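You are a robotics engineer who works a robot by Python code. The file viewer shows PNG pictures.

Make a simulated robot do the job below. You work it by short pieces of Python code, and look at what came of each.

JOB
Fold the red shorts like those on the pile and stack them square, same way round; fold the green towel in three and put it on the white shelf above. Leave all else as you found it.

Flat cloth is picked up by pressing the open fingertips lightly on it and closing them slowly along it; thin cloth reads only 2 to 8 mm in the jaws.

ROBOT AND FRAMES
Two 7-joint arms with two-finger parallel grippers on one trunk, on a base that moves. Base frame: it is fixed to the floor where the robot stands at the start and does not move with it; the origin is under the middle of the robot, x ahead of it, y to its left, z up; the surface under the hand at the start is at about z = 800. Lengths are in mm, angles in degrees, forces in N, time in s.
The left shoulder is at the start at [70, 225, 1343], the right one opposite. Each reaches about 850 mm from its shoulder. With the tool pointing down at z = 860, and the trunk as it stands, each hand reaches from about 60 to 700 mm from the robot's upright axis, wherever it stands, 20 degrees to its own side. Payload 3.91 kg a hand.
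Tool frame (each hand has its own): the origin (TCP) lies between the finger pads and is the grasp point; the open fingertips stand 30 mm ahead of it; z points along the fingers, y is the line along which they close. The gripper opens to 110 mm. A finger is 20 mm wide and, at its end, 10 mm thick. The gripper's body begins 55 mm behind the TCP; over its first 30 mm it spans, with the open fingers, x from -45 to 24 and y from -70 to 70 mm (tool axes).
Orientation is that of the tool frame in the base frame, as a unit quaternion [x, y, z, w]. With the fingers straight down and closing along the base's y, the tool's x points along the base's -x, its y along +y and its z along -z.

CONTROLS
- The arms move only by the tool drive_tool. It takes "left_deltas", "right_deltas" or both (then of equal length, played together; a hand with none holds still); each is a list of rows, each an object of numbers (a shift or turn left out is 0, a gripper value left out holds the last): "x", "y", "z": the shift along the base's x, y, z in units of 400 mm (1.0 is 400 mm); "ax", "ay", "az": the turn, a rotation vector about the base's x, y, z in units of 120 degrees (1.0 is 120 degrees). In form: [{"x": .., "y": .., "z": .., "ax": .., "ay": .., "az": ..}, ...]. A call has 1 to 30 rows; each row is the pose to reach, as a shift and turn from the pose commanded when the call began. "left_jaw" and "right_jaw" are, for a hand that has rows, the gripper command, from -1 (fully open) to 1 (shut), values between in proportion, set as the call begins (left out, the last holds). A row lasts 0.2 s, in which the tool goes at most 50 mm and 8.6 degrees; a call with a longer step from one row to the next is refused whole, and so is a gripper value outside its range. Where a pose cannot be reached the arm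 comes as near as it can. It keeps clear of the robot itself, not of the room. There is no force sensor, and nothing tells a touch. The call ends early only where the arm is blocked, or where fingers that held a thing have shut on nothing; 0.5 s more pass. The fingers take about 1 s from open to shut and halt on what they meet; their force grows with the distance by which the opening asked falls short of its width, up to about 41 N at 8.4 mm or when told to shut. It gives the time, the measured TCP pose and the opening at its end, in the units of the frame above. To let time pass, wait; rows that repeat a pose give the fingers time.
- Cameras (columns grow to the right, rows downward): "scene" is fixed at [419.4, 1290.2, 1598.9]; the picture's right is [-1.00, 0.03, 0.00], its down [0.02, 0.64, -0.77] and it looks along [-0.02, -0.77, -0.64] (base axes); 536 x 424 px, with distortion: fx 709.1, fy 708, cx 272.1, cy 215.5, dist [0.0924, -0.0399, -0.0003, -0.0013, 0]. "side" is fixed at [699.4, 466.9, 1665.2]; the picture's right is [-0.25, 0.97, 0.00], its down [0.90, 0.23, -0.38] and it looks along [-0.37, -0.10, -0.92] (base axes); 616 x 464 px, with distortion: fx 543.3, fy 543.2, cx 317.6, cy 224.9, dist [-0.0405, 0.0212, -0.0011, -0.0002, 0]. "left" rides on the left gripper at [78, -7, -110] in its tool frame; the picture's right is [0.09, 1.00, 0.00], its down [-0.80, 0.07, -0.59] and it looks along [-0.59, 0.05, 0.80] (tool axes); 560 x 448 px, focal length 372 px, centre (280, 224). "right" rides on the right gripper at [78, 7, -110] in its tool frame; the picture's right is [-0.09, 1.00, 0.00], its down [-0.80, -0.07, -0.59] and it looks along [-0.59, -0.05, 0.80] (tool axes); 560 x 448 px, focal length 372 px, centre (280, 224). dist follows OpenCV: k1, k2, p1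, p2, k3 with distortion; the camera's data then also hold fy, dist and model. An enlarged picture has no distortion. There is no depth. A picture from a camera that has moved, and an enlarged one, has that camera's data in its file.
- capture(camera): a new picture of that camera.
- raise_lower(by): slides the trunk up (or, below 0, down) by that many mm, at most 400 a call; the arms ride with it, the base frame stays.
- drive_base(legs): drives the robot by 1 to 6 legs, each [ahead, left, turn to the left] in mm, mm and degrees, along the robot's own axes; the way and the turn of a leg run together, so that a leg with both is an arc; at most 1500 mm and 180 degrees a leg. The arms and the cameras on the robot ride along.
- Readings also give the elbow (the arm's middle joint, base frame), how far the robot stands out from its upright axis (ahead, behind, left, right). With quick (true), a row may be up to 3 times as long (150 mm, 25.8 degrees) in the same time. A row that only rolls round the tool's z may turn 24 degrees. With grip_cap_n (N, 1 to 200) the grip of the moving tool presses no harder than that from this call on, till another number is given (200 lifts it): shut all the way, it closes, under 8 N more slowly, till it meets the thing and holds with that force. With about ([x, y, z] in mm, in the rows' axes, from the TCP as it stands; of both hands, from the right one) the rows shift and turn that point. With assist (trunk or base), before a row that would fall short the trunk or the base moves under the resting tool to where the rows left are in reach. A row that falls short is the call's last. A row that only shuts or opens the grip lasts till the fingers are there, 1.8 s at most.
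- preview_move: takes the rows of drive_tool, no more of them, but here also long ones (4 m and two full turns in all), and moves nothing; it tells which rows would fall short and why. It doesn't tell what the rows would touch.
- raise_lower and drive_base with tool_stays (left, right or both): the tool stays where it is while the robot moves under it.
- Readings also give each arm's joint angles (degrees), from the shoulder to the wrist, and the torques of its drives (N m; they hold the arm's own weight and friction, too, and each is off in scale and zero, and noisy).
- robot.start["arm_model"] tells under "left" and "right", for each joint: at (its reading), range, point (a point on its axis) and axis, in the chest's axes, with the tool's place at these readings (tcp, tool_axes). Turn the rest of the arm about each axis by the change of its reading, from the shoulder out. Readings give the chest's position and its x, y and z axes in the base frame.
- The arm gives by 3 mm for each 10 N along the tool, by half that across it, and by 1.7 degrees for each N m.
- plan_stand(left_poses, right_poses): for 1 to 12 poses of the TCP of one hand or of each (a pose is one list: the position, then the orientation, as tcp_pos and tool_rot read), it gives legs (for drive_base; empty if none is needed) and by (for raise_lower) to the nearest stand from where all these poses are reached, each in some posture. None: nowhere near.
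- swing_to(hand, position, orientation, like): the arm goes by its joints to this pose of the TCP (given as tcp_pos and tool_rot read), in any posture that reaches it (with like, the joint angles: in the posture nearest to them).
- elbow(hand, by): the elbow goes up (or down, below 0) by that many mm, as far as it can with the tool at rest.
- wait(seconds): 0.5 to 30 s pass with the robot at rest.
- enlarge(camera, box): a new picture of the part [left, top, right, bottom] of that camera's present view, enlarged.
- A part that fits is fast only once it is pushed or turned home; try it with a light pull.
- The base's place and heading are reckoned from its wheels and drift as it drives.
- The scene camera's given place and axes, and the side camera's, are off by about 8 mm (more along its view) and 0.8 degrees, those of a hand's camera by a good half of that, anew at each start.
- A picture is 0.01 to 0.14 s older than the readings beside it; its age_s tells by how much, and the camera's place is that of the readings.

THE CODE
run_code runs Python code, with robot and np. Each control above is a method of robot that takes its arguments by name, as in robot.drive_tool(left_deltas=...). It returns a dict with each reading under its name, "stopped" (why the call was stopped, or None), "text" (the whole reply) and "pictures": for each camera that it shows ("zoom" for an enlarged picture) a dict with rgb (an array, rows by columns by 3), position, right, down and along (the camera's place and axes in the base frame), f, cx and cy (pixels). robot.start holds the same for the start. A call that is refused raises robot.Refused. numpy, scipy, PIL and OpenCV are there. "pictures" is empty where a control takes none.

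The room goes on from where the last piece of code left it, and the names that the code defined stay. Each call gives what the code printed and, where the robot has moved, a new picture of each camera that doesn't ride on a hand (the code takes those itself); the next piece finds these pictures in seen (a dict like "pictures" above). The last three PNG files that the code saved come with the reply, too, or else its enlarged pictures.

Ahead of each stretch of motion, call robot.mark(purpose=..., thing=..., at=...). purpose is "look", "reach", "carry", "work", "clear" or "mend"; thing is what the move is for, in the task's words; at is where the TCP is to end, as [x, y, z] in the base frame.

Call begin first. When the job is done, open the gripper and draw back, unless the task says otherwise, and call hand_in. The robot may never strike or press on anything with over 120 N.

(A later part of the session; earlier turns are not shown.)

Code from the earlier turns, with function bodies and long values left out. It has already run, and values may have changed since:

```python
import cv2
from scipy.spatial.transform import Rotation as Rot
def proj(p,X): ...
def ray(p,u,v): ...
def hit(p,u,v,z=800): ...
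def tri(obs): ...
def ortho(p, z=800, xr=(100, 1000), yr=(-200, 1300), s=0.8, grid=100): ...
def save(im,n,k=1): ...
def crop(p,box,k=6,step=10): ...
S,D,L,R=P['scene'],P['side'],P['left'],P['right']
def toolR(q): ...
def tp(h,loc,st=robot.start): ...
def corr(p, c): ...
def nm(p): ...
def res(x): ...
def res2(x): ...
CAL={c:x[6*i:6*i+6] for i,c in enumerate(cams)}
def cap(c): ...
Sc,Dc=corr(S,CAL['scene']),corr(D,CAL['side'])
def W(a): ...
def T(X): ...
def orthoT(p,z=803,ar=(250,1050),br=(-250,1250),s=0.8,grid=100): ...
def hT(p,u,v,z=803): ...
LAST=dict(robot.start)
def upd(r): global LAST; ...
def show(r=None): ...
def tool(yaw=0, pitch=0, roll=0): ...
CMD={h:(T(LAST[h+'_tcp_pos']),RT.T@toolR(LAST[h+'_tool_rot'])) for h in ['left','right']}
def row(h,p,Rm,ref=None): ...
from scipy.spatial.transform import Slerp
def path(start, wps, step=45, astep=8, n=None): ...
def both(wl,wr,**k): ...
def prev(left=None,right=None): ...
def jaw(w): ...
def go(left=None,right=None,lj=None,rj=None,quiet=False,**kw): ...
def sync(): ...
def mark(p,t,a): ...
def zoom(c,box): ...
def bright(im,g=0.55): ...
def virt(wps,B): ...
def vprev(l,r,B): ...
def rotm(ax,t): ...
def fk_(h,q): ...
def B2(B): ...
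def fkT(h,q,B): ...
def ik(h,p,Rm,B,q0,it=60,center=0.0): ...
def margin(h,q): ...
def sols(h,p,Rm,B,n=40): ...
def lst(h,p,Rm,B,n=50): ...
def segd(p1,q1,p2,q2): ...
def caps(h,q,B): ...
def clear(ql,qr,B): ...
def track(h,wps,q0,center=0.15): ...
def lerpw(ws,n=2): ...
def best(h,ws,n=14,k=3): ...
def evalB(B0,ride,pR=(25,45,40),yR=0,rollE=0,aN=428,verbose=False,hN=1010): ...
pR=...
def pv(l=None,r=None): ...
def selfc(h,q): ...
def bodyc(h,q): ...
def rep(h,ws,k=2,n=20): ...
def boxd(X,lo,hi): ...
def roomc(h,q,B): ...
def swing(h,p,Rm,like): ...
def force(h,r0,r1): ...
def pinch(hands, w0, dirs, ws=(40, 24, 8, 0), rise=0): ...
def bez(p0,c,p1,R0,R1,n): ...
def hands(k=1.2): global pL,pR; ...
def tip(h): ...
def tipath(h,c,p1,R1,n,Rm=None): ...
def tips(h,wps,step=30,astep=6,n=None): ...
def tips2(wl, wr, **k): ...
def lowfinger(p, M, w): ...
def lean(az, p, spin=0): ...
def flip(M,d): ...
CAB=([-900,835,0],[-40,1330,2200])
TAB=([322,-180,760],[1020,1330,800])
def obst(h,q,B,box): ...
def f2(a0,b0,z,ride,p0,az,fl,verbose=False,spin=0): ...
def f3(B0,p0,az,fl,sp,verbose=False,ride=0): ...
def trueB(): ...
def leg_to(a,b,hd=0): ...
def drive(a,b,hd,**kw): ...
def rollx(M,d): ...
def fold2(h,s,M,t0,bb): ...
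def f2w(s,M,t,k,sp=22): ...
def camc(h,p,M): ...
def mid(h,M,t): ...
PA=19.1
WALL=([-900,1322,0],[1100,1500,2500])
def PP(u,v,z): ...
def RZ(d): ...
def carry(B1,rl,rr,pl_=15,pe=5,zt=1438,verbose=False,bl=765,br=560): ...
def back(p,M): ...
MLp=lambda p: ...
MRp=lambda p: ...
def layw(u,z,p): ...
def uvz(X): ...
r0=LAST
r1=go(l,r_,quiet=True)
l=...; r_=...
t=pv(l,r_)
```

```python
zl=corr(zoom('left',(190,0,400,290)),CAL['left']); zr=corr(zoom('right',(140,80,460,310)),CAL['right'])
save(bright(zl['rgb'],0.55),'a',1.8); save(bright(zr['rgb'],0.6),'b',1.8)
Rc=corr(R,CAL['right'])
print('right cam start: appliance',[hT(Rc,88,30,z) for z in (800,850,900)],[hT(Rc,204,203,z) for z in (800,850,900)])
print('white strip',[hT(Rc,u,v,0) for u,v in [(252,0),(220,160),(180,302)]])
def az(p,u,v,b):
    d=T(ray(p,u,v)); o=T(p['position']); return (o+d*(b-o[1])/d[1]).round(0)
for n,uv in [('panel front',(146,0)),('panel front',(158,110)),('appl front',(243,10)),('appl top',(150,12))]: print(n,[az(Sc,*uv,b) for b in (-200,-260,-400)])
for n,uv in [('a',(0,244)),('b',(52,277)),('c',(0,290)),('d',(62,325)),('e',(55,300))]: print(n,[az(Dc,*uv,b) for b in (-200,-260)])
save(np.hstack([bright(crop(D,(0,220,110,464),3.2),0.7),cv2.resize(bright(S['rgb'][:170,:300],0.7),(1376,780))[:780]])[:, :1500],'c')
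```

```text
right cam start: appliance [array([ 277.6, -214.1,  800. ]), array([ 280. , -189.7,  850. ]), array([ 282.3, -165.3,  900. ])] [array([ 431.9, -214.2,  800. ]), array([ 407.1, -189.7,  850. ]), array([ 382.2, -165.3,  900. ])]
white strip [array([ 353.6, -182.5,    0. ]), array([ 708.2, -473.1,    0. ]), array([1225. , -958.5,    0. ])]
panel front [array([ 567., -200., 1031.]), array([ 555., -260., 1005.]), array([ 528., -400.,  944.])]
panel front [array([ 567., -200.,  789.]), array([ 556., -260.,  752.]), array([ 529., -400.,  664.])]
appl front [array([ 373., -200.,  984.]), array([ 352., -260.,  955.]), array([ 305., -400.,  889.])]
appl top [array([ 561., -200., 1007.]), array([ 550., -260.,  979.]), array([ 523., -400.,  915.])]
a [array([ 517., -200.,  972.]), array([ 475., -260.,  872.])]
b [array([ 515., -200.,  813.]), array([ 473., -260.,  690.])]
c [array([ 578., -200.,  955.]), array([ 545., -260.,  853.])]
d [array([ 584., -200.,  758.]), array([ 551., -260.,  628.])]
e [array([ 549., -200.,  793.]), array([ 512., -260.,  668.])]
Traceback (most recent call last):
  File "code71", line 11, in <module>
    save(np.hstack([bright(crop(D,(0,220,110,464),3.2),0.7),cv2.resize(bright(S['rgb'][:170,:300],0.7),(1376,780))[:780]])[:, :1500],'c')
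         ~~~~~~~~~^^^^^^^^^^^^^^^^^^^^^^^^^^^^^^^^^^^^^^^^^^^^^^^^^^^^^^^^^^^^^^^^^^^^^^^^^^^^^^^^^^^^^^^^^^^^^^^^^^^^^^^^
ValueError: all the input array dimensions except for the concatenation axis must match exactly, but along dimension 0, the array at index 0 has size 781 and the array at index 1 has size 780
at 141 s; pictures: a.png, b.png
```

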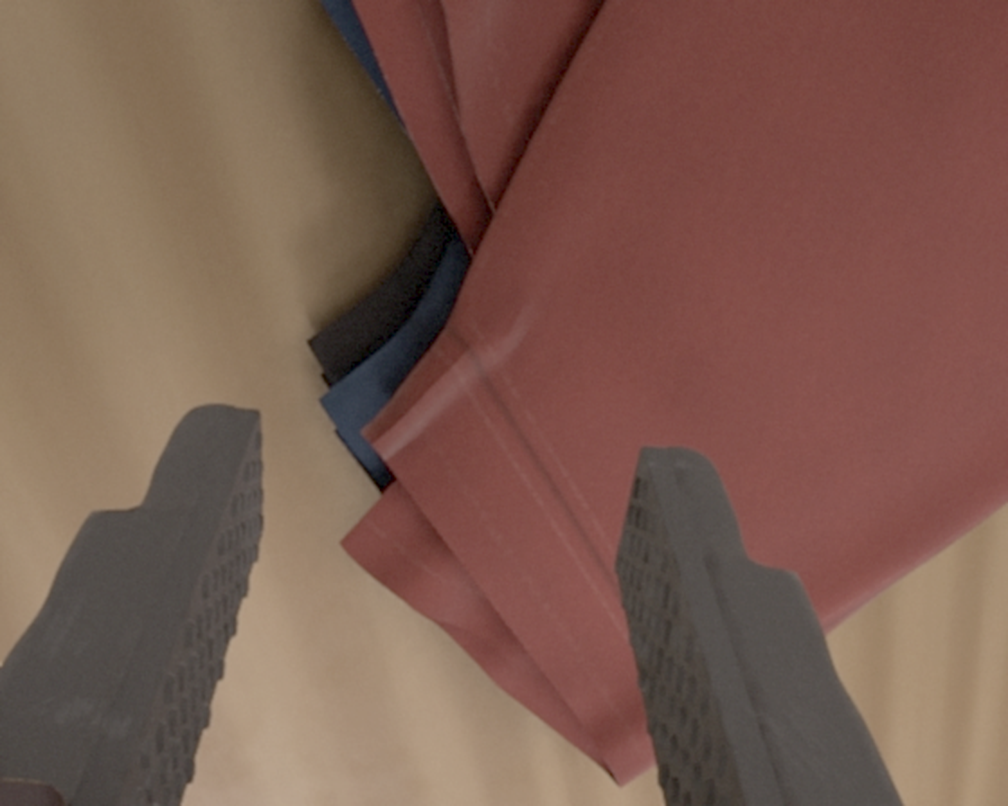

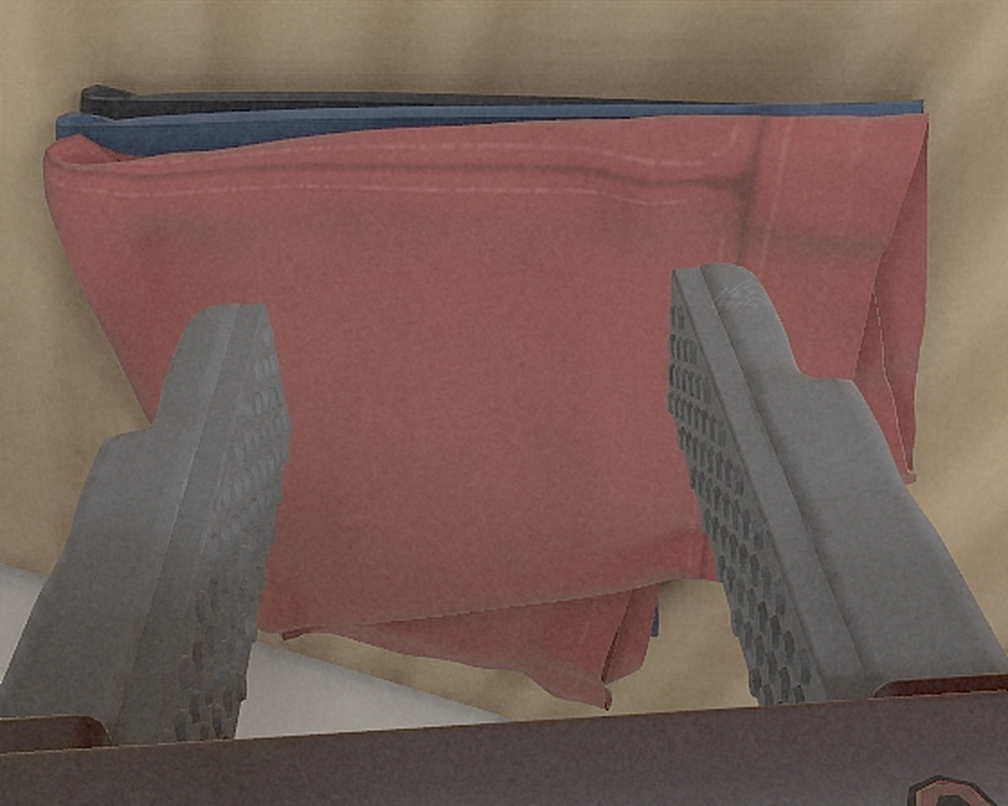

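```python
PANEL=([550,-900,0],[1100,-230,2300]); SHELF=([778,-300,1068],[1020,348,1100])
def obs2(h,q,B):
    return min(obst(h,q,B,PANEL),999),obst(h,q,B,SHELF),obst(h,q,B,TAB)
def towel_ws(h,B,azL=-20,azR=3,pN=(55,-8),pF=(42,86)):
    bb=122 if h=='left' else -122; az_=azL if h=='left' else azR; w=[]
    MN=lean(az_,pN[0],180); MF=lean(az_,pF[0],180)
    for t,k in [([374,bb,803],0),([450,bb,880],.25),([525,bb,950],.55),([600,bb,885],.85),([655,bb,820],1)]: w.append((t,flip(MN,(pN[1]-pN[0])*k)))
    w.append(([730,bb,880],flip(MF,-15)))
    for t,k in [([850,bb,803],0),([775,bb,880],.3),([695,bb,955],.6),([620,bb,895],.9),([565,bb,850],1)]: w.append((t,flip(MF,(pF[1]-pF[0])*k)))
    return [(np.array(t)-M@[0,0,30],M,B) for t,M in w]
def tw(B,verbose=False,**k):
    o={}
    for h in ('left','right'):
        ws=towel_ws(h,B,**k); cand=best(h,ws,n=14,k=3)
        if not cand: print(B,h,'none'); return
        cand=[c for c in cand if min(bodyc(h,q) for q in c[1])>0] or cand
        m,qs=cand[0]; o[h]=qs; ob=np.array([obs2(h,q,B) for q in qs]).min(0)
        print(B,k,h,'m',round(m),'body',min(round(bodyc(h,q)) for q in qs),'self',min(round(selfc(h,q)) for q in qs),'panel/shelf/tab',ob,'minj4',min(q[3] for q in qs).round())
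        if verbose:
            for i in (0,2,4,6,8,10): print('    ',qs[i].round(0),fkT(h,qs[i],B)[2][3].round(0))
    return o
for B in [(90,130,-6,1250),(110,120,-8,1280),(70,120,-5,1220)]:
    tw(B,verbose=B[0]==90)
```

```text
(90, 130, -6, 1250) {} left m 4 body 54 self -14 panel/shelf/tab [299  20   4] minj4 43.0
     [  65.    8. -138.  120.  -40. -102.  -12.] [ 451.  347. 1111.]
     [ 81.  39. -86. 123. -74. -25. -20.] [ 444.  492. 1213.]
     [  79.   13. -103.   51.  -66.   20.  -54.] [ 479.  364. 1192.]
     [ 68.  12. -98.  43. -25. -16. -81.] [ 463.  359. 1139.]
     [  73.   39. -111.  109.   19.  -61. -104.] [ 433.  496. 1175.]
     [  19.   27.  -95.   93.   77.  -19. -166.] [287. 453. 990.]
(90, 130, -6, 1250) {} right m 3 body 83 self 63 panel/shelf/tab [-5 21 10] minj4 37.0
     [  10.   70. -103.  125.   67.  -24. -142.] [ 127. -377. 1128.]
     [ 73.  62. -75. 124. -80. -21. -41.] [ 264. -372. 1208.]
     [  82.   12. -111.   37.  -76.   19.  -71.] [ 425. -177. 1202.]
     [ 68.  17. -96.  37. -24. -10. -84.] [ 400. -198. 1139.]
     [  61.   60.  -96.  110.   17.  -41. -105.] [ 255. -366. 1166.]
     [  20.   51.  -91.   98.   68.  -11. -136.] [ 183. -329. 1058.]
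(110, 120, -8, 1280) {} left m 4 body 30 self -24 panel/shelf/tab [299  20   4] minj4 50.0
(110, 120, -8, 1280) {} right m 6 body 78 self 63 panel/shelf/tab [-12  21  10] minj4 36.0
(70, 120, -5, 1220) left none
at 141 s; pictures: none, as the robot has not moved
```

```python
def towel_ws(h,B,azL=-25,azR=-5,pF=(42,80),rl=-22,rr=5):
    bb=118 if h=='left' else -118; az_=azL if h=='left' else azR; w=[]
    MN=tool(-90,0,rl) if h=='left' else tool(90,0,rr); MF=lean(az_,pF[0],180)
    for t,k in [([385,bb,803],0),([450,bb,870],5),([525,bb,935],5),([600,bb,875],0),([685,bb,812],0)]: w.append((t,flip(MN,k)))
    w.append(([720,bb,870],Slerp([0,1],Rot.from_matrix([MN,MF]))(0.7).as_matrix()))
    for t,k in [([850,bb,803],0),([775,bb,880],.3),([695,bb,955],.6),([620,bb,895],.9),([565,bb,845],1)]: w.append((t,flip(MF,(pF[1]-pF[0])*k)))
    return [(np.array(t)-M@[0,0,30],M,B) for t,M in w]
def tw(B,verbose=False,**k):
    for h,q0 in (('left',[45,50,-80,110,-55,-30,40]),('right',[45,50,-80,110,-60,-30,55])):
        ws=lerpw(towel_ws(h,B,**k),2); qs,e=track(h,ws,np.array(q0,float),0.03); ob=np.array([obs2(h,q,B) for q in qs]).min(0)
        print(B,k,h,'e',round(e),'m',min(round(margin(h,q)) for q in qs),'body',min(round(bodyc(h,q)) for q in qs),'self',min(round(selfc(h,q)) for q in qs),'panel/shelf/tab',ob,'minj4',min(q[3] for q in qs).round())
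        if verbose:
            for i in (0,4,8,12,16,20): print('    ',qs[i].round(0),fkT(h,qs[i],B)[2][3].round(0),obs2(h,qs[i],B))
for B in [(130,170,-5,1300),(140,190,-5,1300),(130,190,-10,1290),(120,150,0,1290),(150,200,0,1300)]:
    tw(B,verbose=B[:2]==(140,190))
```

```text
(130, 170, -5, 1300) {} left e 73 m 0 body 35 self -11 panel/shelf/tab [272  39  13] minj4 39.0
(130, 170, -5, 1300) {} right e 0 m 4 body 98 self 59 panel/shelf/tab [-14  43  16] minj4 46.0
(140, 190, -5, 1300) {} left e 36 m 0 body 31 self -9 panel/shelf/tab [284  39  12] minj4 40.0
     [ 36.  31. -85. 112. -52. -44.  58.] [ 400.  528. 1084.] (362, 300, 66)
     [ 59.  29. -75. 111. -74. -26.  74.] [ 478.  512. 1167.] (344, 181, 198)
     [ 62.  12. -84.  56. -59.  -5.  40.] [ 498.  429. 1165.] (344, 39, 75)
     [  70.    0. -122.   40.  -17.  -11.  -62.] [ 507.  367. 1189.] (303, 55, 41)
     [  84.   21. -126.  105.    2.  -66.  -75.] [ 521.  475. 1261.] (303, 135, 152)
     [  69.  -11. -147.   91.  -37.  -98.  -15.] [ 493.  317. 1183.] (317, 239, 12)
(140, 190, -5, 1300) {} right e 0 m 5 body 105 self 59 panel/shelf/tab [-11  42  16] minj4 49.0
     [ 40.  78. -84. 121. -53. -24.  27.] [ 220. -335. 1239.] (112, 329, 75)
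     [ 63.  69. -73. 116. -79. -11.  38.] [ 280. -325. 1248.] (18, 181, 203)
     [ 68.  32. -89.  53. -69.  -3.  14.] [ 424. -206. 1203.] (-7, 42, 84)
     [  67.   27. -109.   49.  -17.  -16.  -68.] [ 433. -182. 1188.] (27, 73, 41)
     [  66.   67. -113.  112.   27.  -42.  -99.] [ 288. -320. 1238.] (36, 153, 155)
     [  24.   53. -107.   93.   78.  -19. -121.] [ 246. -277. 1120.] (85, 337, 16)
(130, 190, -10, 1290) {} left e 25 m 0 body 45 self -9 panel/shelf/tab [284  38  11] minj4 48.0
(130, 190, -10, 1290) {} right e 0 m 3 body 84 self 62 panel/shelf/tab [-7 44 16] minj4 38.0
(120, 150, 0, 1290) {} left e 163 m 0 body 29 self -7 panel/shelf/tab [241  39  27] minj4 29.0
(120, 150, 0, 1290) {} right e 0 m 1 body 110 self 57 panel/shelf/tab [-22  42  16] minj4 53.0
(150, 200, 0, 1300) {} left e 27 m 0 body 19 self -6 panel/shelf/tab [284  39  17] minj4 30.0
(150, 200, 0, 1300) {} right e 0 m 2 body 126 self 57 panel/shelf/tab [-16  41  16] minj4 60.0
at 141 s; pictures: none, as the robot has not moved
```

```python
def towel_ws(h,B,rl=-22,rr=5,bl=115,br=-108,pe=30):
    bb=bl if h=='left' else br; w=[]
    MN=tool(-90,0,rl) if h=='left' else tool(90,0,rr)
    for t,k in [([385,bb,803],0),([245,bb,830],0),([375,bb,935],10),([500,bb,815],-15),([540,bb,808],-10),([630,bb,860],0),([695,bb,803],0),([545,bb,940],15),([425,bb,825],pe),([390,bb,815],8),([450,bb,1000],20)]: w.append((t,flip(MN,k)))
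    return [(np.array(t)-M@[0,0,30],M,B) for t,M in w]
def tw(B,verbose=False,**k):
    for h,q0 in (('left',[45,50,-80,110,-55,-30,40]),('right',[45,50,-80,110,-60,-30,55])):
        ws=lerpw(towel_ws(h,B,**k),2); qs,e=track(h,ws,np.array(q0,float),0.03); ob=np.array([obs2(h,q,B) for q in qs]).min(0)
        print(B,k,h,'e',round(e),'m',min(round(margin(h,q)) for q in qs),'body',min(round(bodyc(h,q)) for q in qs),'self',min(round(selfc(h,q)) for q in qs),'panel/shelf/tab',ob,'minj4',min(q[3] for q in qs).round())
        if verbose:
            for i in range(0,21,2): print('    ',qs[i].round(0),fkT(h,qs[i],B)[2][3].round(0),obs2(h,qs[i],B))
for B in [(55,110,0,1270),(70,110,0,1300),(70,130,-5,1300),(80,100,0,1330)]:
    tw(B,verbose=B[:2]==(70,110))
tw((70,130,-5,1300),rr=15); tw((70,110,0,1300),rr=12,br=-95)
```

```text
(55, 110, 0, 1270) {} left e 0 m 8 body 36 self 44 panel/shelf/tab [341  55  55] minj4 15.0
(55, 110, 0, 1270) {} right e 2 m 0 body 66 self 45 panel/shelf/tab [ 0 41 60] minj4 14.0
(70, 110, 0, 1300) {} left e 0 m 10 body 34 self 43 panel/shelf/tab [341  54  55] minj4 14.0
     [ 41.  38. -81. 108. -55. -30.  49.] [ 307.  503. 1116.] (359, 315, 66)
     [ 31.  44. -89. 129. -48. -48.  52.] [ 259.  529. 1106.] (421, 439, 101)
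     [ 51.  40. -76. 132. -74. -36.  74.] [ 334.  511. 1154.] (369, 340, 193)
     [ 57.  22. -81.  72. -71.  -1.  46.] [ 383.  429. 1149.] (341, 156, 67)
     [ 60.  20. -84.  67. -66.  -0.  42.] [ 393.  418. 1159.] (341, 140, 66)
     [ 69.  17. -85.  60. -64.   1.  38.] [ 415.  403. 1196.] (341, 100, 123)
     [  70.   -9. -125.   14.  -44.   41.   45.] [ 414.  270. 1191.] (341, 54, 66)
     [ 70.  37. -85. 106. -60. -20.  57.] [ 380.  497. 1217.] (341, 179, 192)
     [  50.   44. -109.  119.   -2.  -50.   17.] [ 314.  527. 1148.] (365, 351, 55)
     [ 46.  41. -90. 114. -45. -36.  47.] [ 314.  515. 1135.] (362, 340, 75)
     [ 68.  40. -77. 131. -74. -31.  77.] [ 369.  511. 1215.] (352, 284, 245)
(70, 110, 0, 1300) {} right e 0 m 2 body 68 self 44 panel/shelf/tab [-7 38 60] minj4 14.0
     [ 45.  63. -83. 116. -63. -28.  43.] [ 254. -374. 1192.] (108, 319, 75)
     [ 33.  78. -89. 138. -49. -42.  41.] [ 186. -406. 1232.] (229, 450, 106)
     [ 54.  75. -73. 142. -76. -26.  60.] [ 223. -402. 1248.] (154, 340, 198)
     [ 63.  40. -86.  77. -81.  -4.  36.] [ 358. -294. 1189.] (7, 149, 72)
     [ 66.  38. -91.  72. -75.  -3.  34.] [ 371. -284. 1200.] (3, 135, 71)
     [ 75.  34. -93.  66. -72.  -3.  31.] [ 391. -270. 1231.] (-7, 100, 132)
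     [  71.    6. -105.   14.  -66.   16.   13.] [ 425. -131. 1199.] (3, 38, 75)
     [ 68.  59. -79. 113. -73. -21.  47.] [ 301. -365. 1241.] (25, 180, 197)
     [ 39.  75. -98. 127.  -2. -47.   4.] [ 202. -401. 1221.] (148, 352, 60)
     [ 45.  68. -86. 122. -53. -35.  40.] [ 237. -386. 1207.] (133, 346, 80)
     [ 68.  73. -72. 140. -79. -22.  62.] [ 241. -398. 1266.] (116, 286, 250)
(70, 130, -5, 1300) {} left e 0 m 3 body 44 self 39 panel/shelf/tab [341  43  55] minj4 14.0
(70, 130, -5, 1300) {} right e 0 m 2 body 54 self 47 panel/shelf/tab [ 3 47 60] minj4 14.0
(80, 100, 0, 1330) {} left e 0 m 11 body 32 self 44 panel/shelf/tab [341  54  55] minj4 13.0
(80, 100, 0, 1330) {} right e 0 m 4 body 60 self 44 panel/shelf/tab [-13  39  60] minj4 11.0
(70, 130, -5, 1300) {'rr': 15} left e 0 m 3 body 44 self 39 panel/shelf/tab [341  43  55] minj4 14.0
(70, 130, -5, 1300) {'rr': 15} right e 0 m 4 body 61 self 60 panel/shelf/tab [-25  50  58] minj4 12.0
(70, 110, 0, 1300) {'rr': 12, 'br': -95} left e 0 m 10 body 34 self 43 panel/shelf/tab [341  54  55] minj4 14.0
(70, 110, 0, 1300) {'rr': 12, 'br': -95} right e 0 m 2 body 70 self 52 panel/shelf/tab [-18  39  59] minj4 14.0
at 141 s; pictures: none, as the robot has not moved
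```

```python
def towel_ws(h,B,rl=-8,rr=0,bl=115,br=-112,pe=30,yl=-90,yr=-90):
    bb=bl if h=='left' else br; w=[]
    MN=tool(yl,0,rl) if h=='left' else tool(yr,0,rr)
    for t,k in [([385,bb,803],0),([250,bb,825],5),([380,bb,930],25),([500,bb,815],-10),([540,bb,808],-5),([630,bb,860],5),([700,bb,803],0),([550,bb,940],25),([430,bb,825],pe),([395,bb,815],8),([450,bb,960],40)]: w.append((t,flip(MN,k)))
    return [(np.array(t)-M@[0,0,30],M,B) for t,M in w]
def tw(B,verbose=False,**k):
    for h in ('left','right'):
        yaw=k.get('y'+h[0],-90); s=1 if h=='right' else -1
        ws=lerpw(towel_ws(h,B,**k),2); qs,e=track(h,ws,np.array([-10,10,-10,115,0,-80,-s*yaw],float),0.03); ob=np.array([obs2(h,q,B) for q in qs]).min(0)
        print(B,k,h,'e',round(e),'m',min(round(margin(h,q)) for q in qs),'body',min(round(bodyc(h,q)) for q in qs),'self',min(round(selfc(h,q)) for q in qs),'panel/shelf/tab',ob,'minj4',min(q[3] for q in qs).round())
        if verbose:
            for i in range(0,21,2): print('    ',qs[i].round(0),fkT(h,qs[i],B)[2][3].round(0),obs2(h,qs[i],B),round(selfc(h,qs[i])))
for B in [(70,40,0,1300),(85,40,0,1320),(75,70,0,1290)]:
    tw(B,verbose=B[:2]==(85,40))
tw((85,40,0,1320),yr=90)
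```

```text
(70, 40, 0, 1300) {} left e 0 m 2 body -5 self 20 panel/shelf/tab [314  43  60] minj4 38.0
(70, 40, 0, 1300) {} right e 26 m 0 body 20 self 17 panel/shelf/tab [67 42 60] minj4 42.0
(85, 40, 0, 1320) {} left e 0 m 3 body -7 self 25 panel/shelf/tab [314  43  60] minj4 40.0
     [-25.   1. -22. 114.  10. -87. -80.] [  46.  263. 1041.] (334, 343, 74) 33
     [-38.  33. -46. 131.  25. -72. -61.] [  10.  415. 1107.] (403, 471, 105) 36
     [  4.  48. -73. 141.  38. -79. -50.] [ 176.  475. 1108.] (356, 366, 175) 25
     [   3.   -6.  -18.   89.   28. -103.  -98.] [ 193.  224. 1025.] (314, 195, 78) 31
     [  7.  -9. -15.  84.  26. -96. -99.] [ 211.  213. 1029.] (314, 175, 76) 37
     [ 17. -10. -13.  80.  23. -92. -99.] [ 262.  206. 1045.] (314, 109, 128) 40
     [ 39. -14.   1.  40.  14. -78. -96.] [ 355.  193. 1106.] (314, 43, 74) 48
     [ -4.   6. -29. 118.  28. -86. -90.] [ 155.  285. 1021.] (314, 196, 183) 40
     [-32.  13. -33. 119.  26. -53. -85.] [  17.  322. 1061.] (340, 347, 60) 59
     [-27.   6. -27. 118.  19. -80. -84.] [  37.  286. 1046.] (336, 342, 80) 41
     [ 19.  41. -88. 136.  77. -70. -80.] [ 236.  446. 1096.] (340, 326, 177) 47
(85, 40, 0, 1320) {} right e 6 m 0 body 10 self 15 panel/shelf/tab [70 42 60] minj4 43.0
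     [-25.  10. -20. 117.  12. -90. 100.] [  47. -231. 1044.] (125, 343, 75) 42
     [-41.  42. -41. 134.  28. -74. 118.] [  15. -377. 1135.] (249, 471, 105) 61
     [ -2.  59. -66. 144.  38. -80. 131.] [ 159. -435. 1150.] (168, 366, 172) 62
     [   5.    5.  -23.   91.   36. -106.   76.] [ 201. -202. 1023.] (71, 195, 78) 15
     [   8.    1.  -20.   86.   35. -100.   74.] [ 218. -186. 1026.] (70, 175, 76) 20
     [ 18.  -1. -17.  81.  34. -95.  74.] [ 268. -175. 1041.] (70, 109, 128) 23
     [ 38.  -9.  -5.  43.  25. -80.  74.] [ 354. -140. 1098.] (70, 42, 75) 36
     [ -1.  17. -32. 120.  45. -90.  80.] [ 170. -264. 1030.] (72, 196, 183) 32
     [-38.   8. -23. 122.  31. -52.  81.] [ -10. -220. 1072.] (137, 347, 60) 59
     [-24.  14. -30. 119.  47. -82.  75.] [  51. -247. 1045.] (129, 342, 80) 35
     [ -8.  38. -61. 139.  82. -63.  73.] [ 134. -356. 1072.] (137, 326, 177) 48
(75, 70, 0, 1290) {} left e 0 m 3 body -8 self 9 panel/shelf/tab [314  43  60] minj4 40.0
(75, 70, 0, 1290) {} right e 74 m 0 body 26 self 15 panel/shelf/tab [70 42 60] minj4 48.0
(85, 40, 0, 1320) {'yr': 90} left e 0 m 3 body -7 self 25 panel/shelf/tab [314  43  60] minj4 40.0
(85, 40, 0, 1320) {'yr': 90} right e 9 m 0 body 19 self 23 panel/shelf/tab [11 42 60] minj4 45.0
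at 141 s; pictures: none, as the robot has not moved
```

```python
B0=trueB(); B1=(85,40,0,B0[3])
pl_,Ml=back([425,125,975],flip(tool(-90,0,-8),25)); pr_,Mr=back([425,-112,975],flip(tool(-90,0,0),25))
qr,e=ik('right',pr_,Mr,B0,[-15,15,-30,130,20,-90,100],center=0.05); ql,e2=ik('left',pl_,Ml,B0,[-15,15,-35,130,20,-90,-80],center=0.05)
print(pr_,qr.round(0),e,pl_,ql.round(0),e2,fkT('right',qr,B0)[2][3].round(0),fkT('left',ql,B0)[2][3].round(0))
for h,qe in (('right',qr),('left',ql)):
    qs=np.array(LAST[h+'_joint angles'])
    print(h,[(fkT(h,qs+(qe-qs)*t,B0)[0].round(0).tolist(),obst(h,qs+(qe-qs)*t,B0,WALL),obst(h,qs+(qe-qs)*t,B0,CAB)) for t in np.linspace(0,1,6)])
```

```text
[615.86744319 689.27895282 975.        ] [-19.  36. -37. 135.  27. -80. 113.] 0.000588727535636155 [518.66722125 905.42963372 975.        ] [-20.  26. -38. 133.  25. -77. -71.] 4.022423267736629e-06 [ 410.  330. 1114.] [  99.  996. 1092.]
right [([682.0, 780.0, 1044.0], 511, 492), ([604.0, 870.0, 1046.0], 458, 492), ([578.0, 911.0, 1077.0], 415, 492), ([603.0, 893.0, 1083.0], 421, 492), ([633.0, 814.0, 1041.0], 484, 492), ([616.0, 689.0, 975.0], 553, 492)]
left [([532.0, 1090.0, 1044.0], 44, 195), ([587.0, 975.0, 1022.0], 51, 200), ([616.0, 874.0, 1033.0], 77, 200), ([625.0, 836.0, 1053.0], 125, 200), ([603.0, 862.0, 1036.0], 191, 158), ([519.0, 905.0, 975.0], 268, 81)]
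at 141 s; pictures: none, as the robot has not moved
```

```python
mark('reach','green towel',[425,-112,975])
swing('right',pr_,Mr,qr); swing('left',pl_,Ml,ql); show(); hands(); ha=np.hstack([pL['rgb'],pR['rgb']]); pLs,pRs=pL,pR
ok=abs(np.array(LAST['right_joint angles'])-qr).max()<45 and abs(np.array(LAST['left_joint angles'])-ql).max()<45
print(ok)
if ok:
    mark('reach','green towel',[425,125,975]); drive(*B1[:3]); show(); print(trueB()); hands(); save(np.vstack([ha,np.hstack([pL['rgb'],pR['rgb']])]),'hands',1.1)
```

```text
left T [518.5 905.5 975.5] z [ 0.44  0.04 -0.9 ] y [0.83 0.37 0.42] w 50.0 q [-19.1, 26.1, -37.6, 132.8, 19.0, -77.2, -65.7] elb [  96. 1001. 1092.]
right T [616.3 688.4 974.9] z [ 0.38  0.17 -0.91] y [0.83 0.37 0.42] w 49.6 q [-21.4, 33.5, -33.6, 135.2, 25.9, -79.4, 110.3] elb [ 391.  336. 1112.]
base [241.4 689.8] 24.03 chest z 1356.3 stopped None t 151.1
True
left T [428.9 140.6 975. ] z [ 0.42 -0.14 -0.9 ] y [0.91 0.01 0.42] w 50.0 q [-19.0, 26.2, -37.7, 132.7, 19.0, -77.2, -65.6] elb [  80.  398. 1092.]
right T [432.  -97.2 975. ] z [ 0.42  0.01 -0.91] y [0.91 0.01 0.42] w 49.6 q [-21.5, 33.5, -33.6, 135.2, 25.9, -79.4, 110.3] elb [  85. -330. 1112.]
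base [89.  55.4] 0.43 chest z 1356.3 stopped None t 155.3
(np.float64(85.41118700398692), np.float64(49.66821169101748), np.float64(0.6999482061810093), np.float64(1356.3))
at 155 s; pictures: scene, side, hands.png
```

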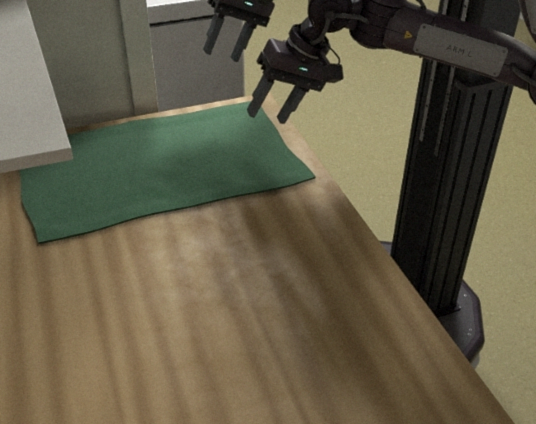

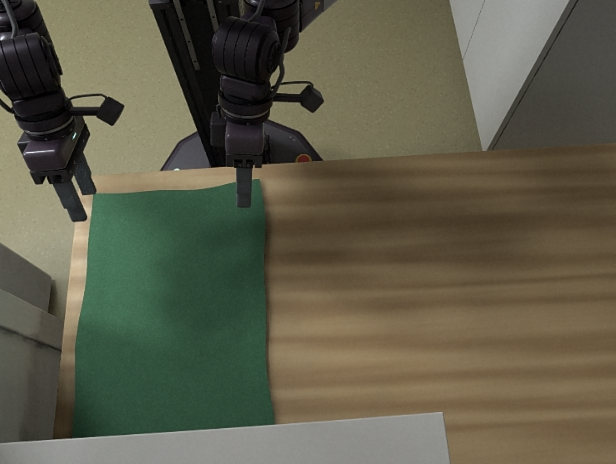

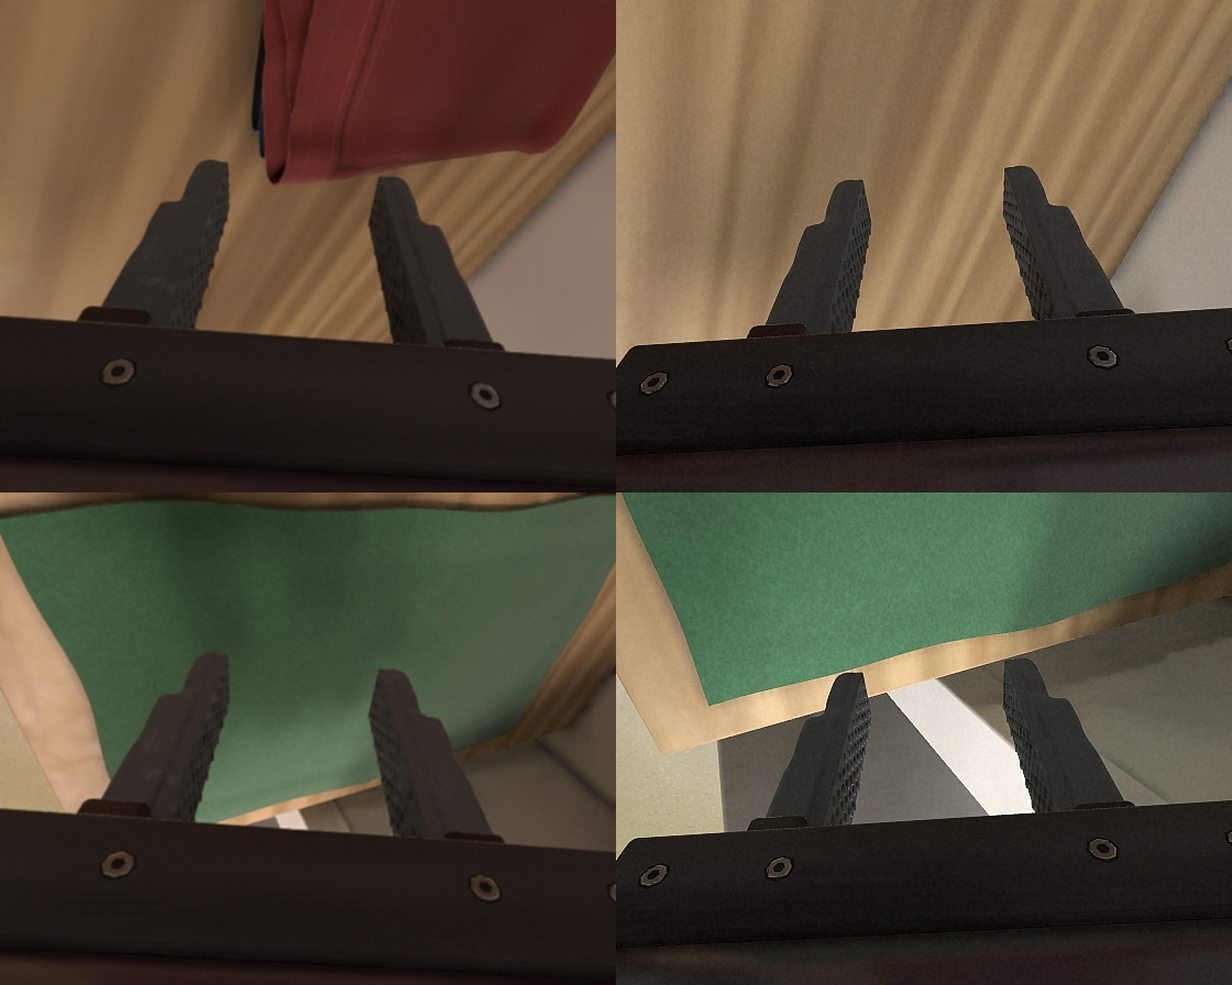

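```python
print('NR',hT(pR,92/1.1,214/1.1,803),'true 360.1,-149.9'); print('tab',hT(pR,48/1.1,263/1.1,800),'true 321.5,-178.2')
print('NL',hT(pL,0,25/1.1,803),'true 352.4,147.1')
Dn=cap('side'); Sn=cap('scene')
for h in CMD:
    p,M=CMD[h]; w=LAST[h+'_grip_width']
    X=W(p+M@np.array([0,w/2+6,30])); print(h,proj(Dn,X).round(1),proj(Sn,W(p+M@np.array([10,w/2+5,30]))).round(1))
save(np.hstack([crop(Dn,(50,170,110,230),8),crop(Dn,(215,160,275,220),8),crop(Sn,(235,75,295,135),8)]),'a')
save(bright(np.hstack([orthoT(q,z=803,ar=(300,950),br=(-300,220),s=0.9,grid=50) for q in (Dn,pL,pR)]),0.75),'b')
```

```text
NR [ 349.8 -148.4  803. ] true 360.1,-149.9
tab [ 312.7 -175.6  800. ] true 321.5,-178.2
NL [349.5 148.1 803. ] true 352.4,147.1
left [244.6 200.2] [256.8 116.4]
right [ 81.1 212.9] [213.6  53.6]
at 155 s; pictures: a.png, b.png
```

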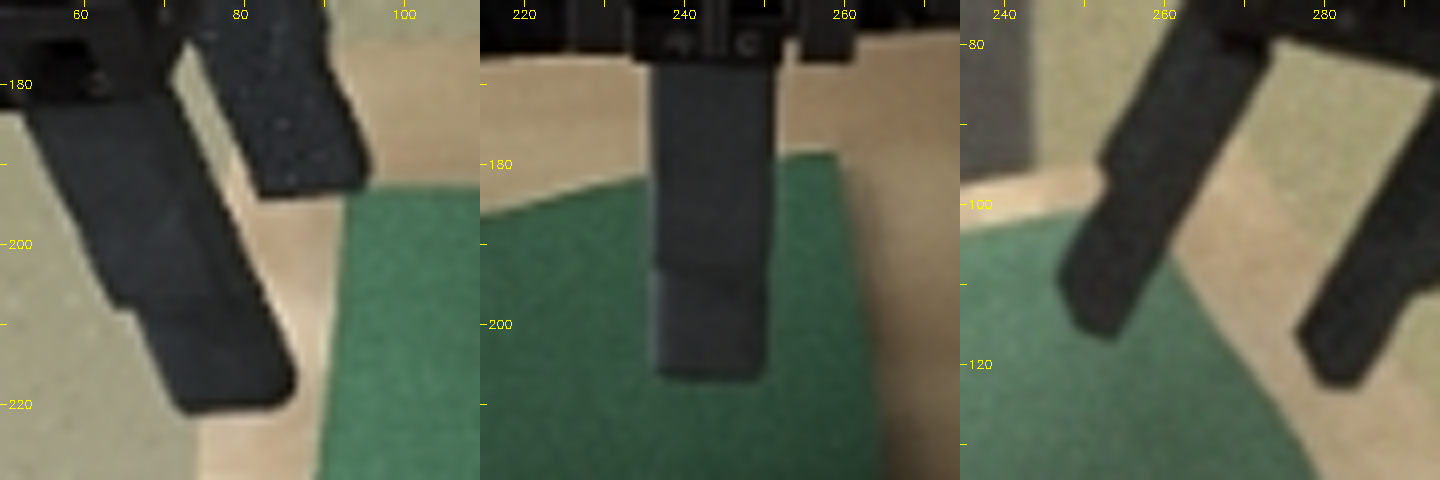

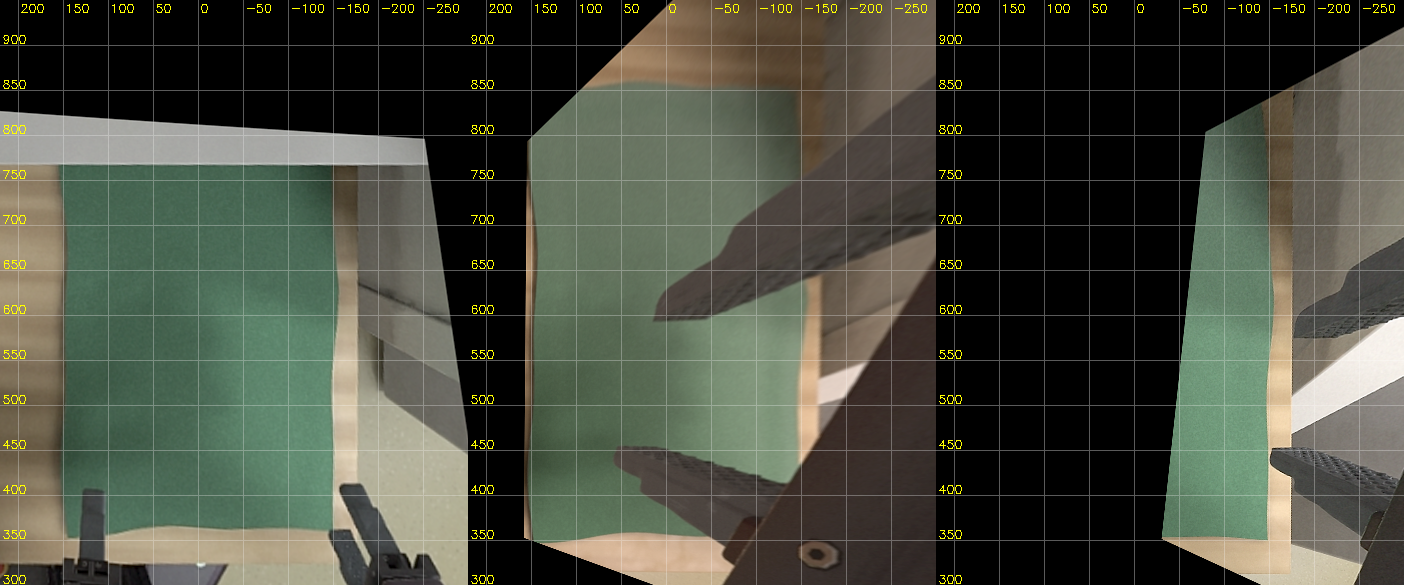

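```python
DR=np.array([8,-1,0.])
def fixc(p,c):
    q=corr(p,CAL[c])
    if c in ('scene','side'): q['position']=q['position']-W(DR)
    return q
def cap(c): return fixc(robot.capture(camera=c)['pictures'][c],c)
def zm(c,box): return fixc(zoom(c,box),c)
PANEL=([543,-900,0],[1100,-230,2300]); SHELF=([770,-300,1068],[1012,349,1100]); TAB=([313,-178,760],[1012,1330,800])
TIP=np.array([0,0,30.])
ML=tool(-90,0,-6); MR=tool(-90,0,0)
tl=np.array([374,118,802.]); tr=np.array([379,-118,801.])
l,r_=tips2([(tl+[8,0,60],flip(ML,6)),(tl+[0,0,14],ML),(tl,ML)],[(tr+[8,0,60],flip(MR,6)),(tr+[0,0,14],MR),(tr,MR)],step=22)
f=lambda w:[(np.array(p,float)-M@TIP,M) for p,M in w]
def Nplan(M,b): return f([([245,b,825],flip(M,5)),([370,b,930],flip(M,25)),([495,b,820],flip(M,-5)),([690,b,803],M),([545,b,940],flip(M,25)),([420,b,825],flip(M,30))])
t=pv(l,r_); print(len(l),t); print(pv(l+Nplan(ML,118),r_+Nplan(MR,-118)))
if t.startswith('every'):
    r0=LAST; mark('reach','green towel',l[-1][0]); r1=go(l,r_,lj=42,rj=42)
    print([force(h,r0,r1)[0] for h in CMD],[(T(r1[h+'_tcp_pos'])-CMD[h][0]).round(1) for h in CMD]); hands()
```

```text
9 every row is in reach
every row is in reach
left T [373.7 120.8 834. ] z [ 0.   -0.11 -0.99] y [ 1. -0.  0.] w 41.8 q [-23.8, 4.9, -27.4, 108.4, 10.5, -82.0, -74.4] elb [  51.  292. 1075.]
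right T [ 379.3 -117.6  833.4] z [ 0. -0. -1.] y [ 1. -0.  0.] w 41.7 q [-28.3, 6.3, -15.8, 112.4, 18.8, -83.1, 89.0] elb [  37. -202. 1085.]
base [89.  55.2] 0.43 chest z 1356.6 stopped None t 157.5
[array([-1.1, -4. , -4.5]), array([-3.2,  5.5, -3.5])] [array([-0.3, -0.3,  2.2]), array([0.3, 0.4, 2.4])]
at 157 s; pictures: scene, side, hands.png
```

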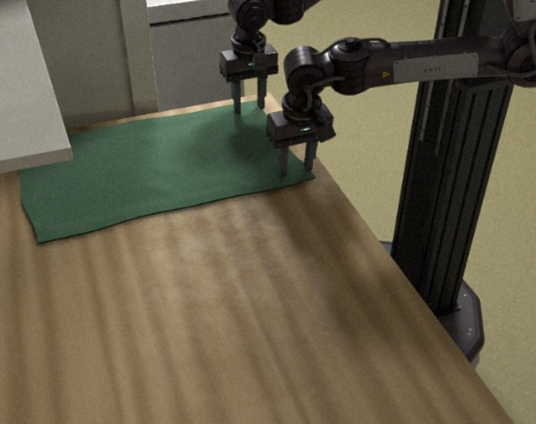

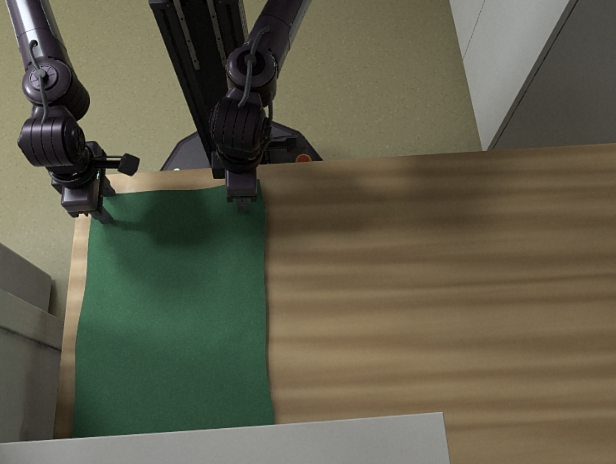

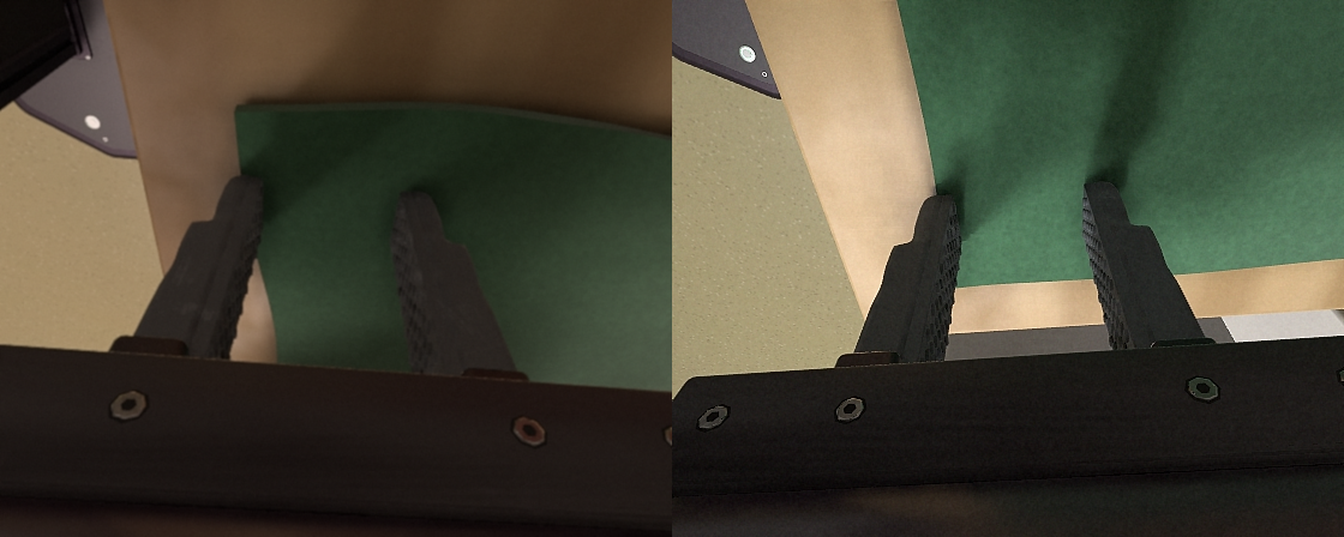

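```python
pinch(['left','right'],42,{'left':[0.4,0,0.03],'right':[0.4,0,0.03]},ws=(28,14,0)); hands()
```

```text
28 [(27.9, [376.2, 121.2, 834.0]), (28.4, [381.3, -117.3, 833.6])]
14 [(12.9, [379.8, 121.4, 834.3]), (13.6, [383.3, -116.8, 833.4])]
0 [(0.0, [381.7, 121.2, 834.3]), (3.7, [386.7, -116.6, 833.5])]
at 161 s; pictures: scene, side, hands.png
```

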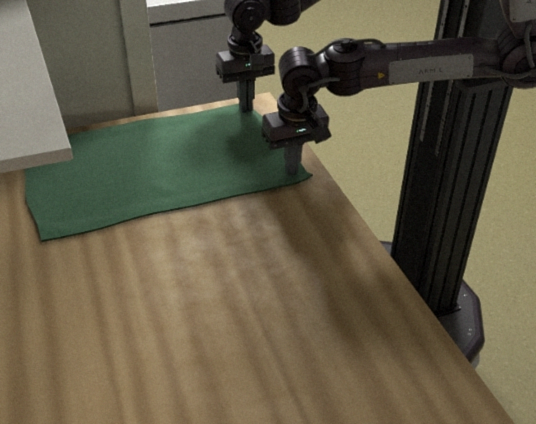

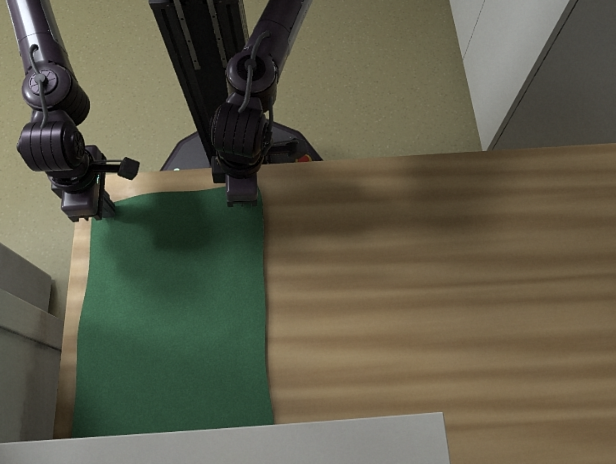

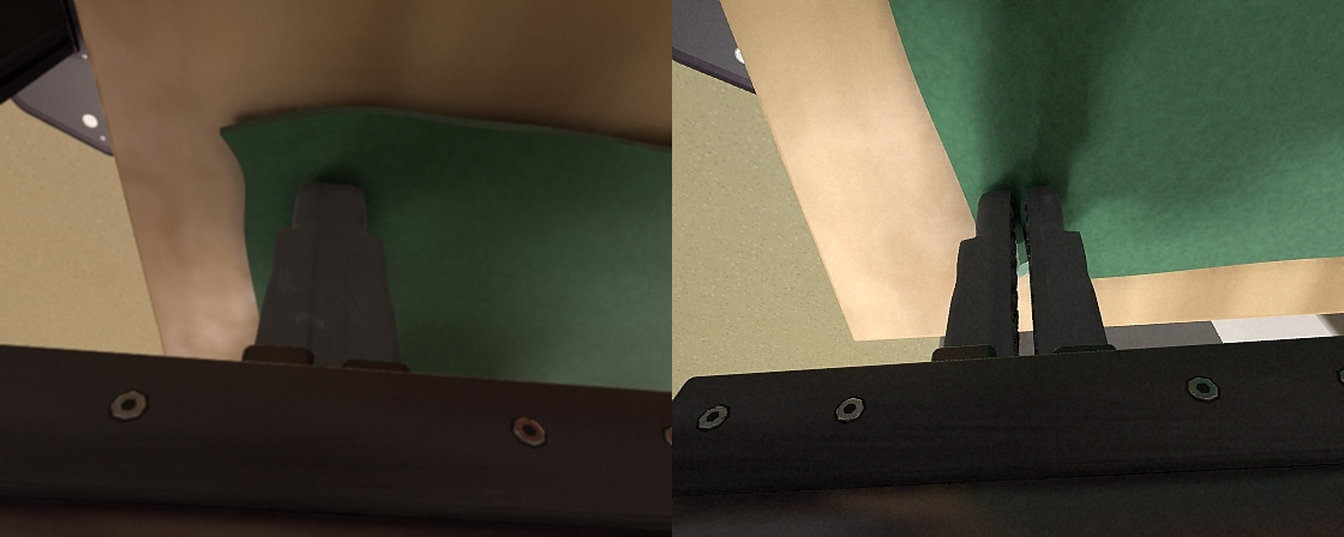

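```python
e1=hT(pL,244/1.2,185/1.2,804); print('edge',e1,hT(pL,221/1.2,128/1.2,805),hT(pL,252/1.2,290/1.2,803),hT(pL,360/1.2,112/1.2,806))
ML=tool(-90,0,0); w=58
tl=np.array([e1[0]+7+w/2,116,800.5]); p0=tip('left')
l=f([(p0+[0,0,8],CMD['left'][1]),(p0+[2,0,15],tool(-90,0,-4))])
mark('mend','green towel',tl+[0,0,30]); go(l,None,quiet=True)
l=f([(tl+[0,0,16],tool(-90,0,-1)),(tl+[0,0,14],ML),(tl+[0,0,12],ML),(tl+[0,0,9],ML),(tl+[0,0,4],ML),(tl,ML)])
r1=go(l,None,lj=w,quiet=True); print((T(r1['left_tcp_pos'])-CMD['left'][0]).round(1)); pa=cap('left')
pinch(['left'],w,{'left':[0.3,0,0]},ws=(44,30,16,0)); pb=cap('left'); save(bright(np.hstack([pa['rgb'],pb['rgb']]),0.7),'hands',1.2)
```

```text
edge [355.3 123.7 804. ] [350.  142.2 805. ] [355.9  76.7 803. ] [387.7 150.8 806. ]
[-0.1  0.7  3.3]
44 [(44.0, [393.6, 116.1, 833.8])]
30 [(29.6, [395.3, 116.4, 833.8])]
16 [(15.5, [398.0, 116.2, 833.8])]
0 [(6.6, [399.0, 116.3, 833.8])]
at 166 s; pictures: scene, side, hands.png
```

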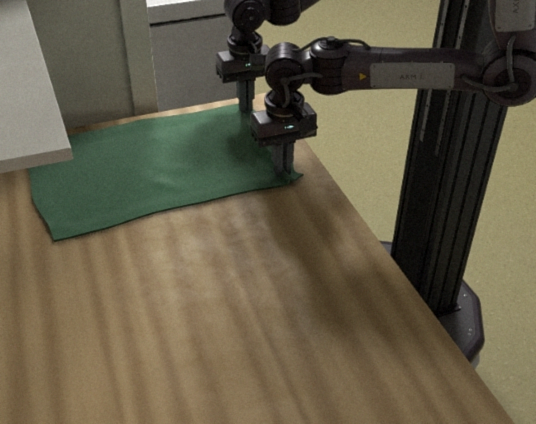

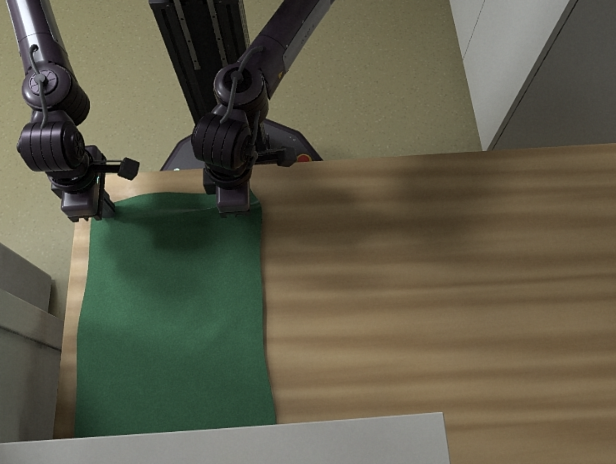

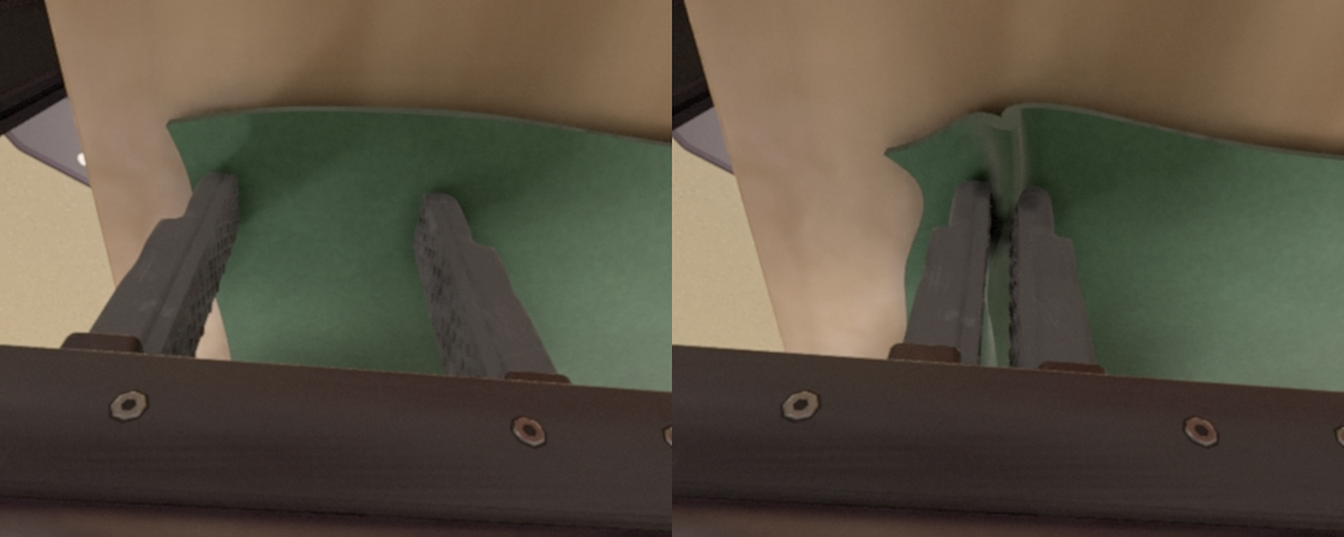

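```python
print(tip('left'),tip('right'))
l,r_=tips2([([385,116,816],ML),([266,116,818],flip(ML,4))],[([372,-118,816],MR),([250,-118,818],flip(MR,4))],step=22)
t=pv(l,r_); print(len(l),t)
if t.startswith('every'):
    mark('work','green towel',l[-1][0]); go(l,r_); hands()
    Dn=cap('side'); save(bright(orthoT(Dn,z=803,ar=(200,800),br=(-250,250),s=1.4,grid=50),0.75),'a')
```

```text
[399.4 116.  800.5] [ 386.6  -118.    801.57]
7 every row is in reach
left T [263.6 116.6 847.9] z [ 0.07  0.   -1.  ] y [ 1.   -0.    0.07] w 6.0 q [-15.2, 33.9, -64.7, 119.2, 24.1, -80.1, -45.4] elb [  95.  429. 1105.]
right T [ 248.  -117.5  848. ] z [ 0.07 -0.   -1.  ] y [1.   0.   0.07] w 3.6 q [-53.8, 18.9, -23.4, 126.9, 26.3, -65.6, 94.6] elb [ -58. -265. 1173.]
base [89.  55.3] 0.43 chest z 1356.7 stopped None t 168.8
at 169 s; pictures: scene, side, hands.png, a.png
```

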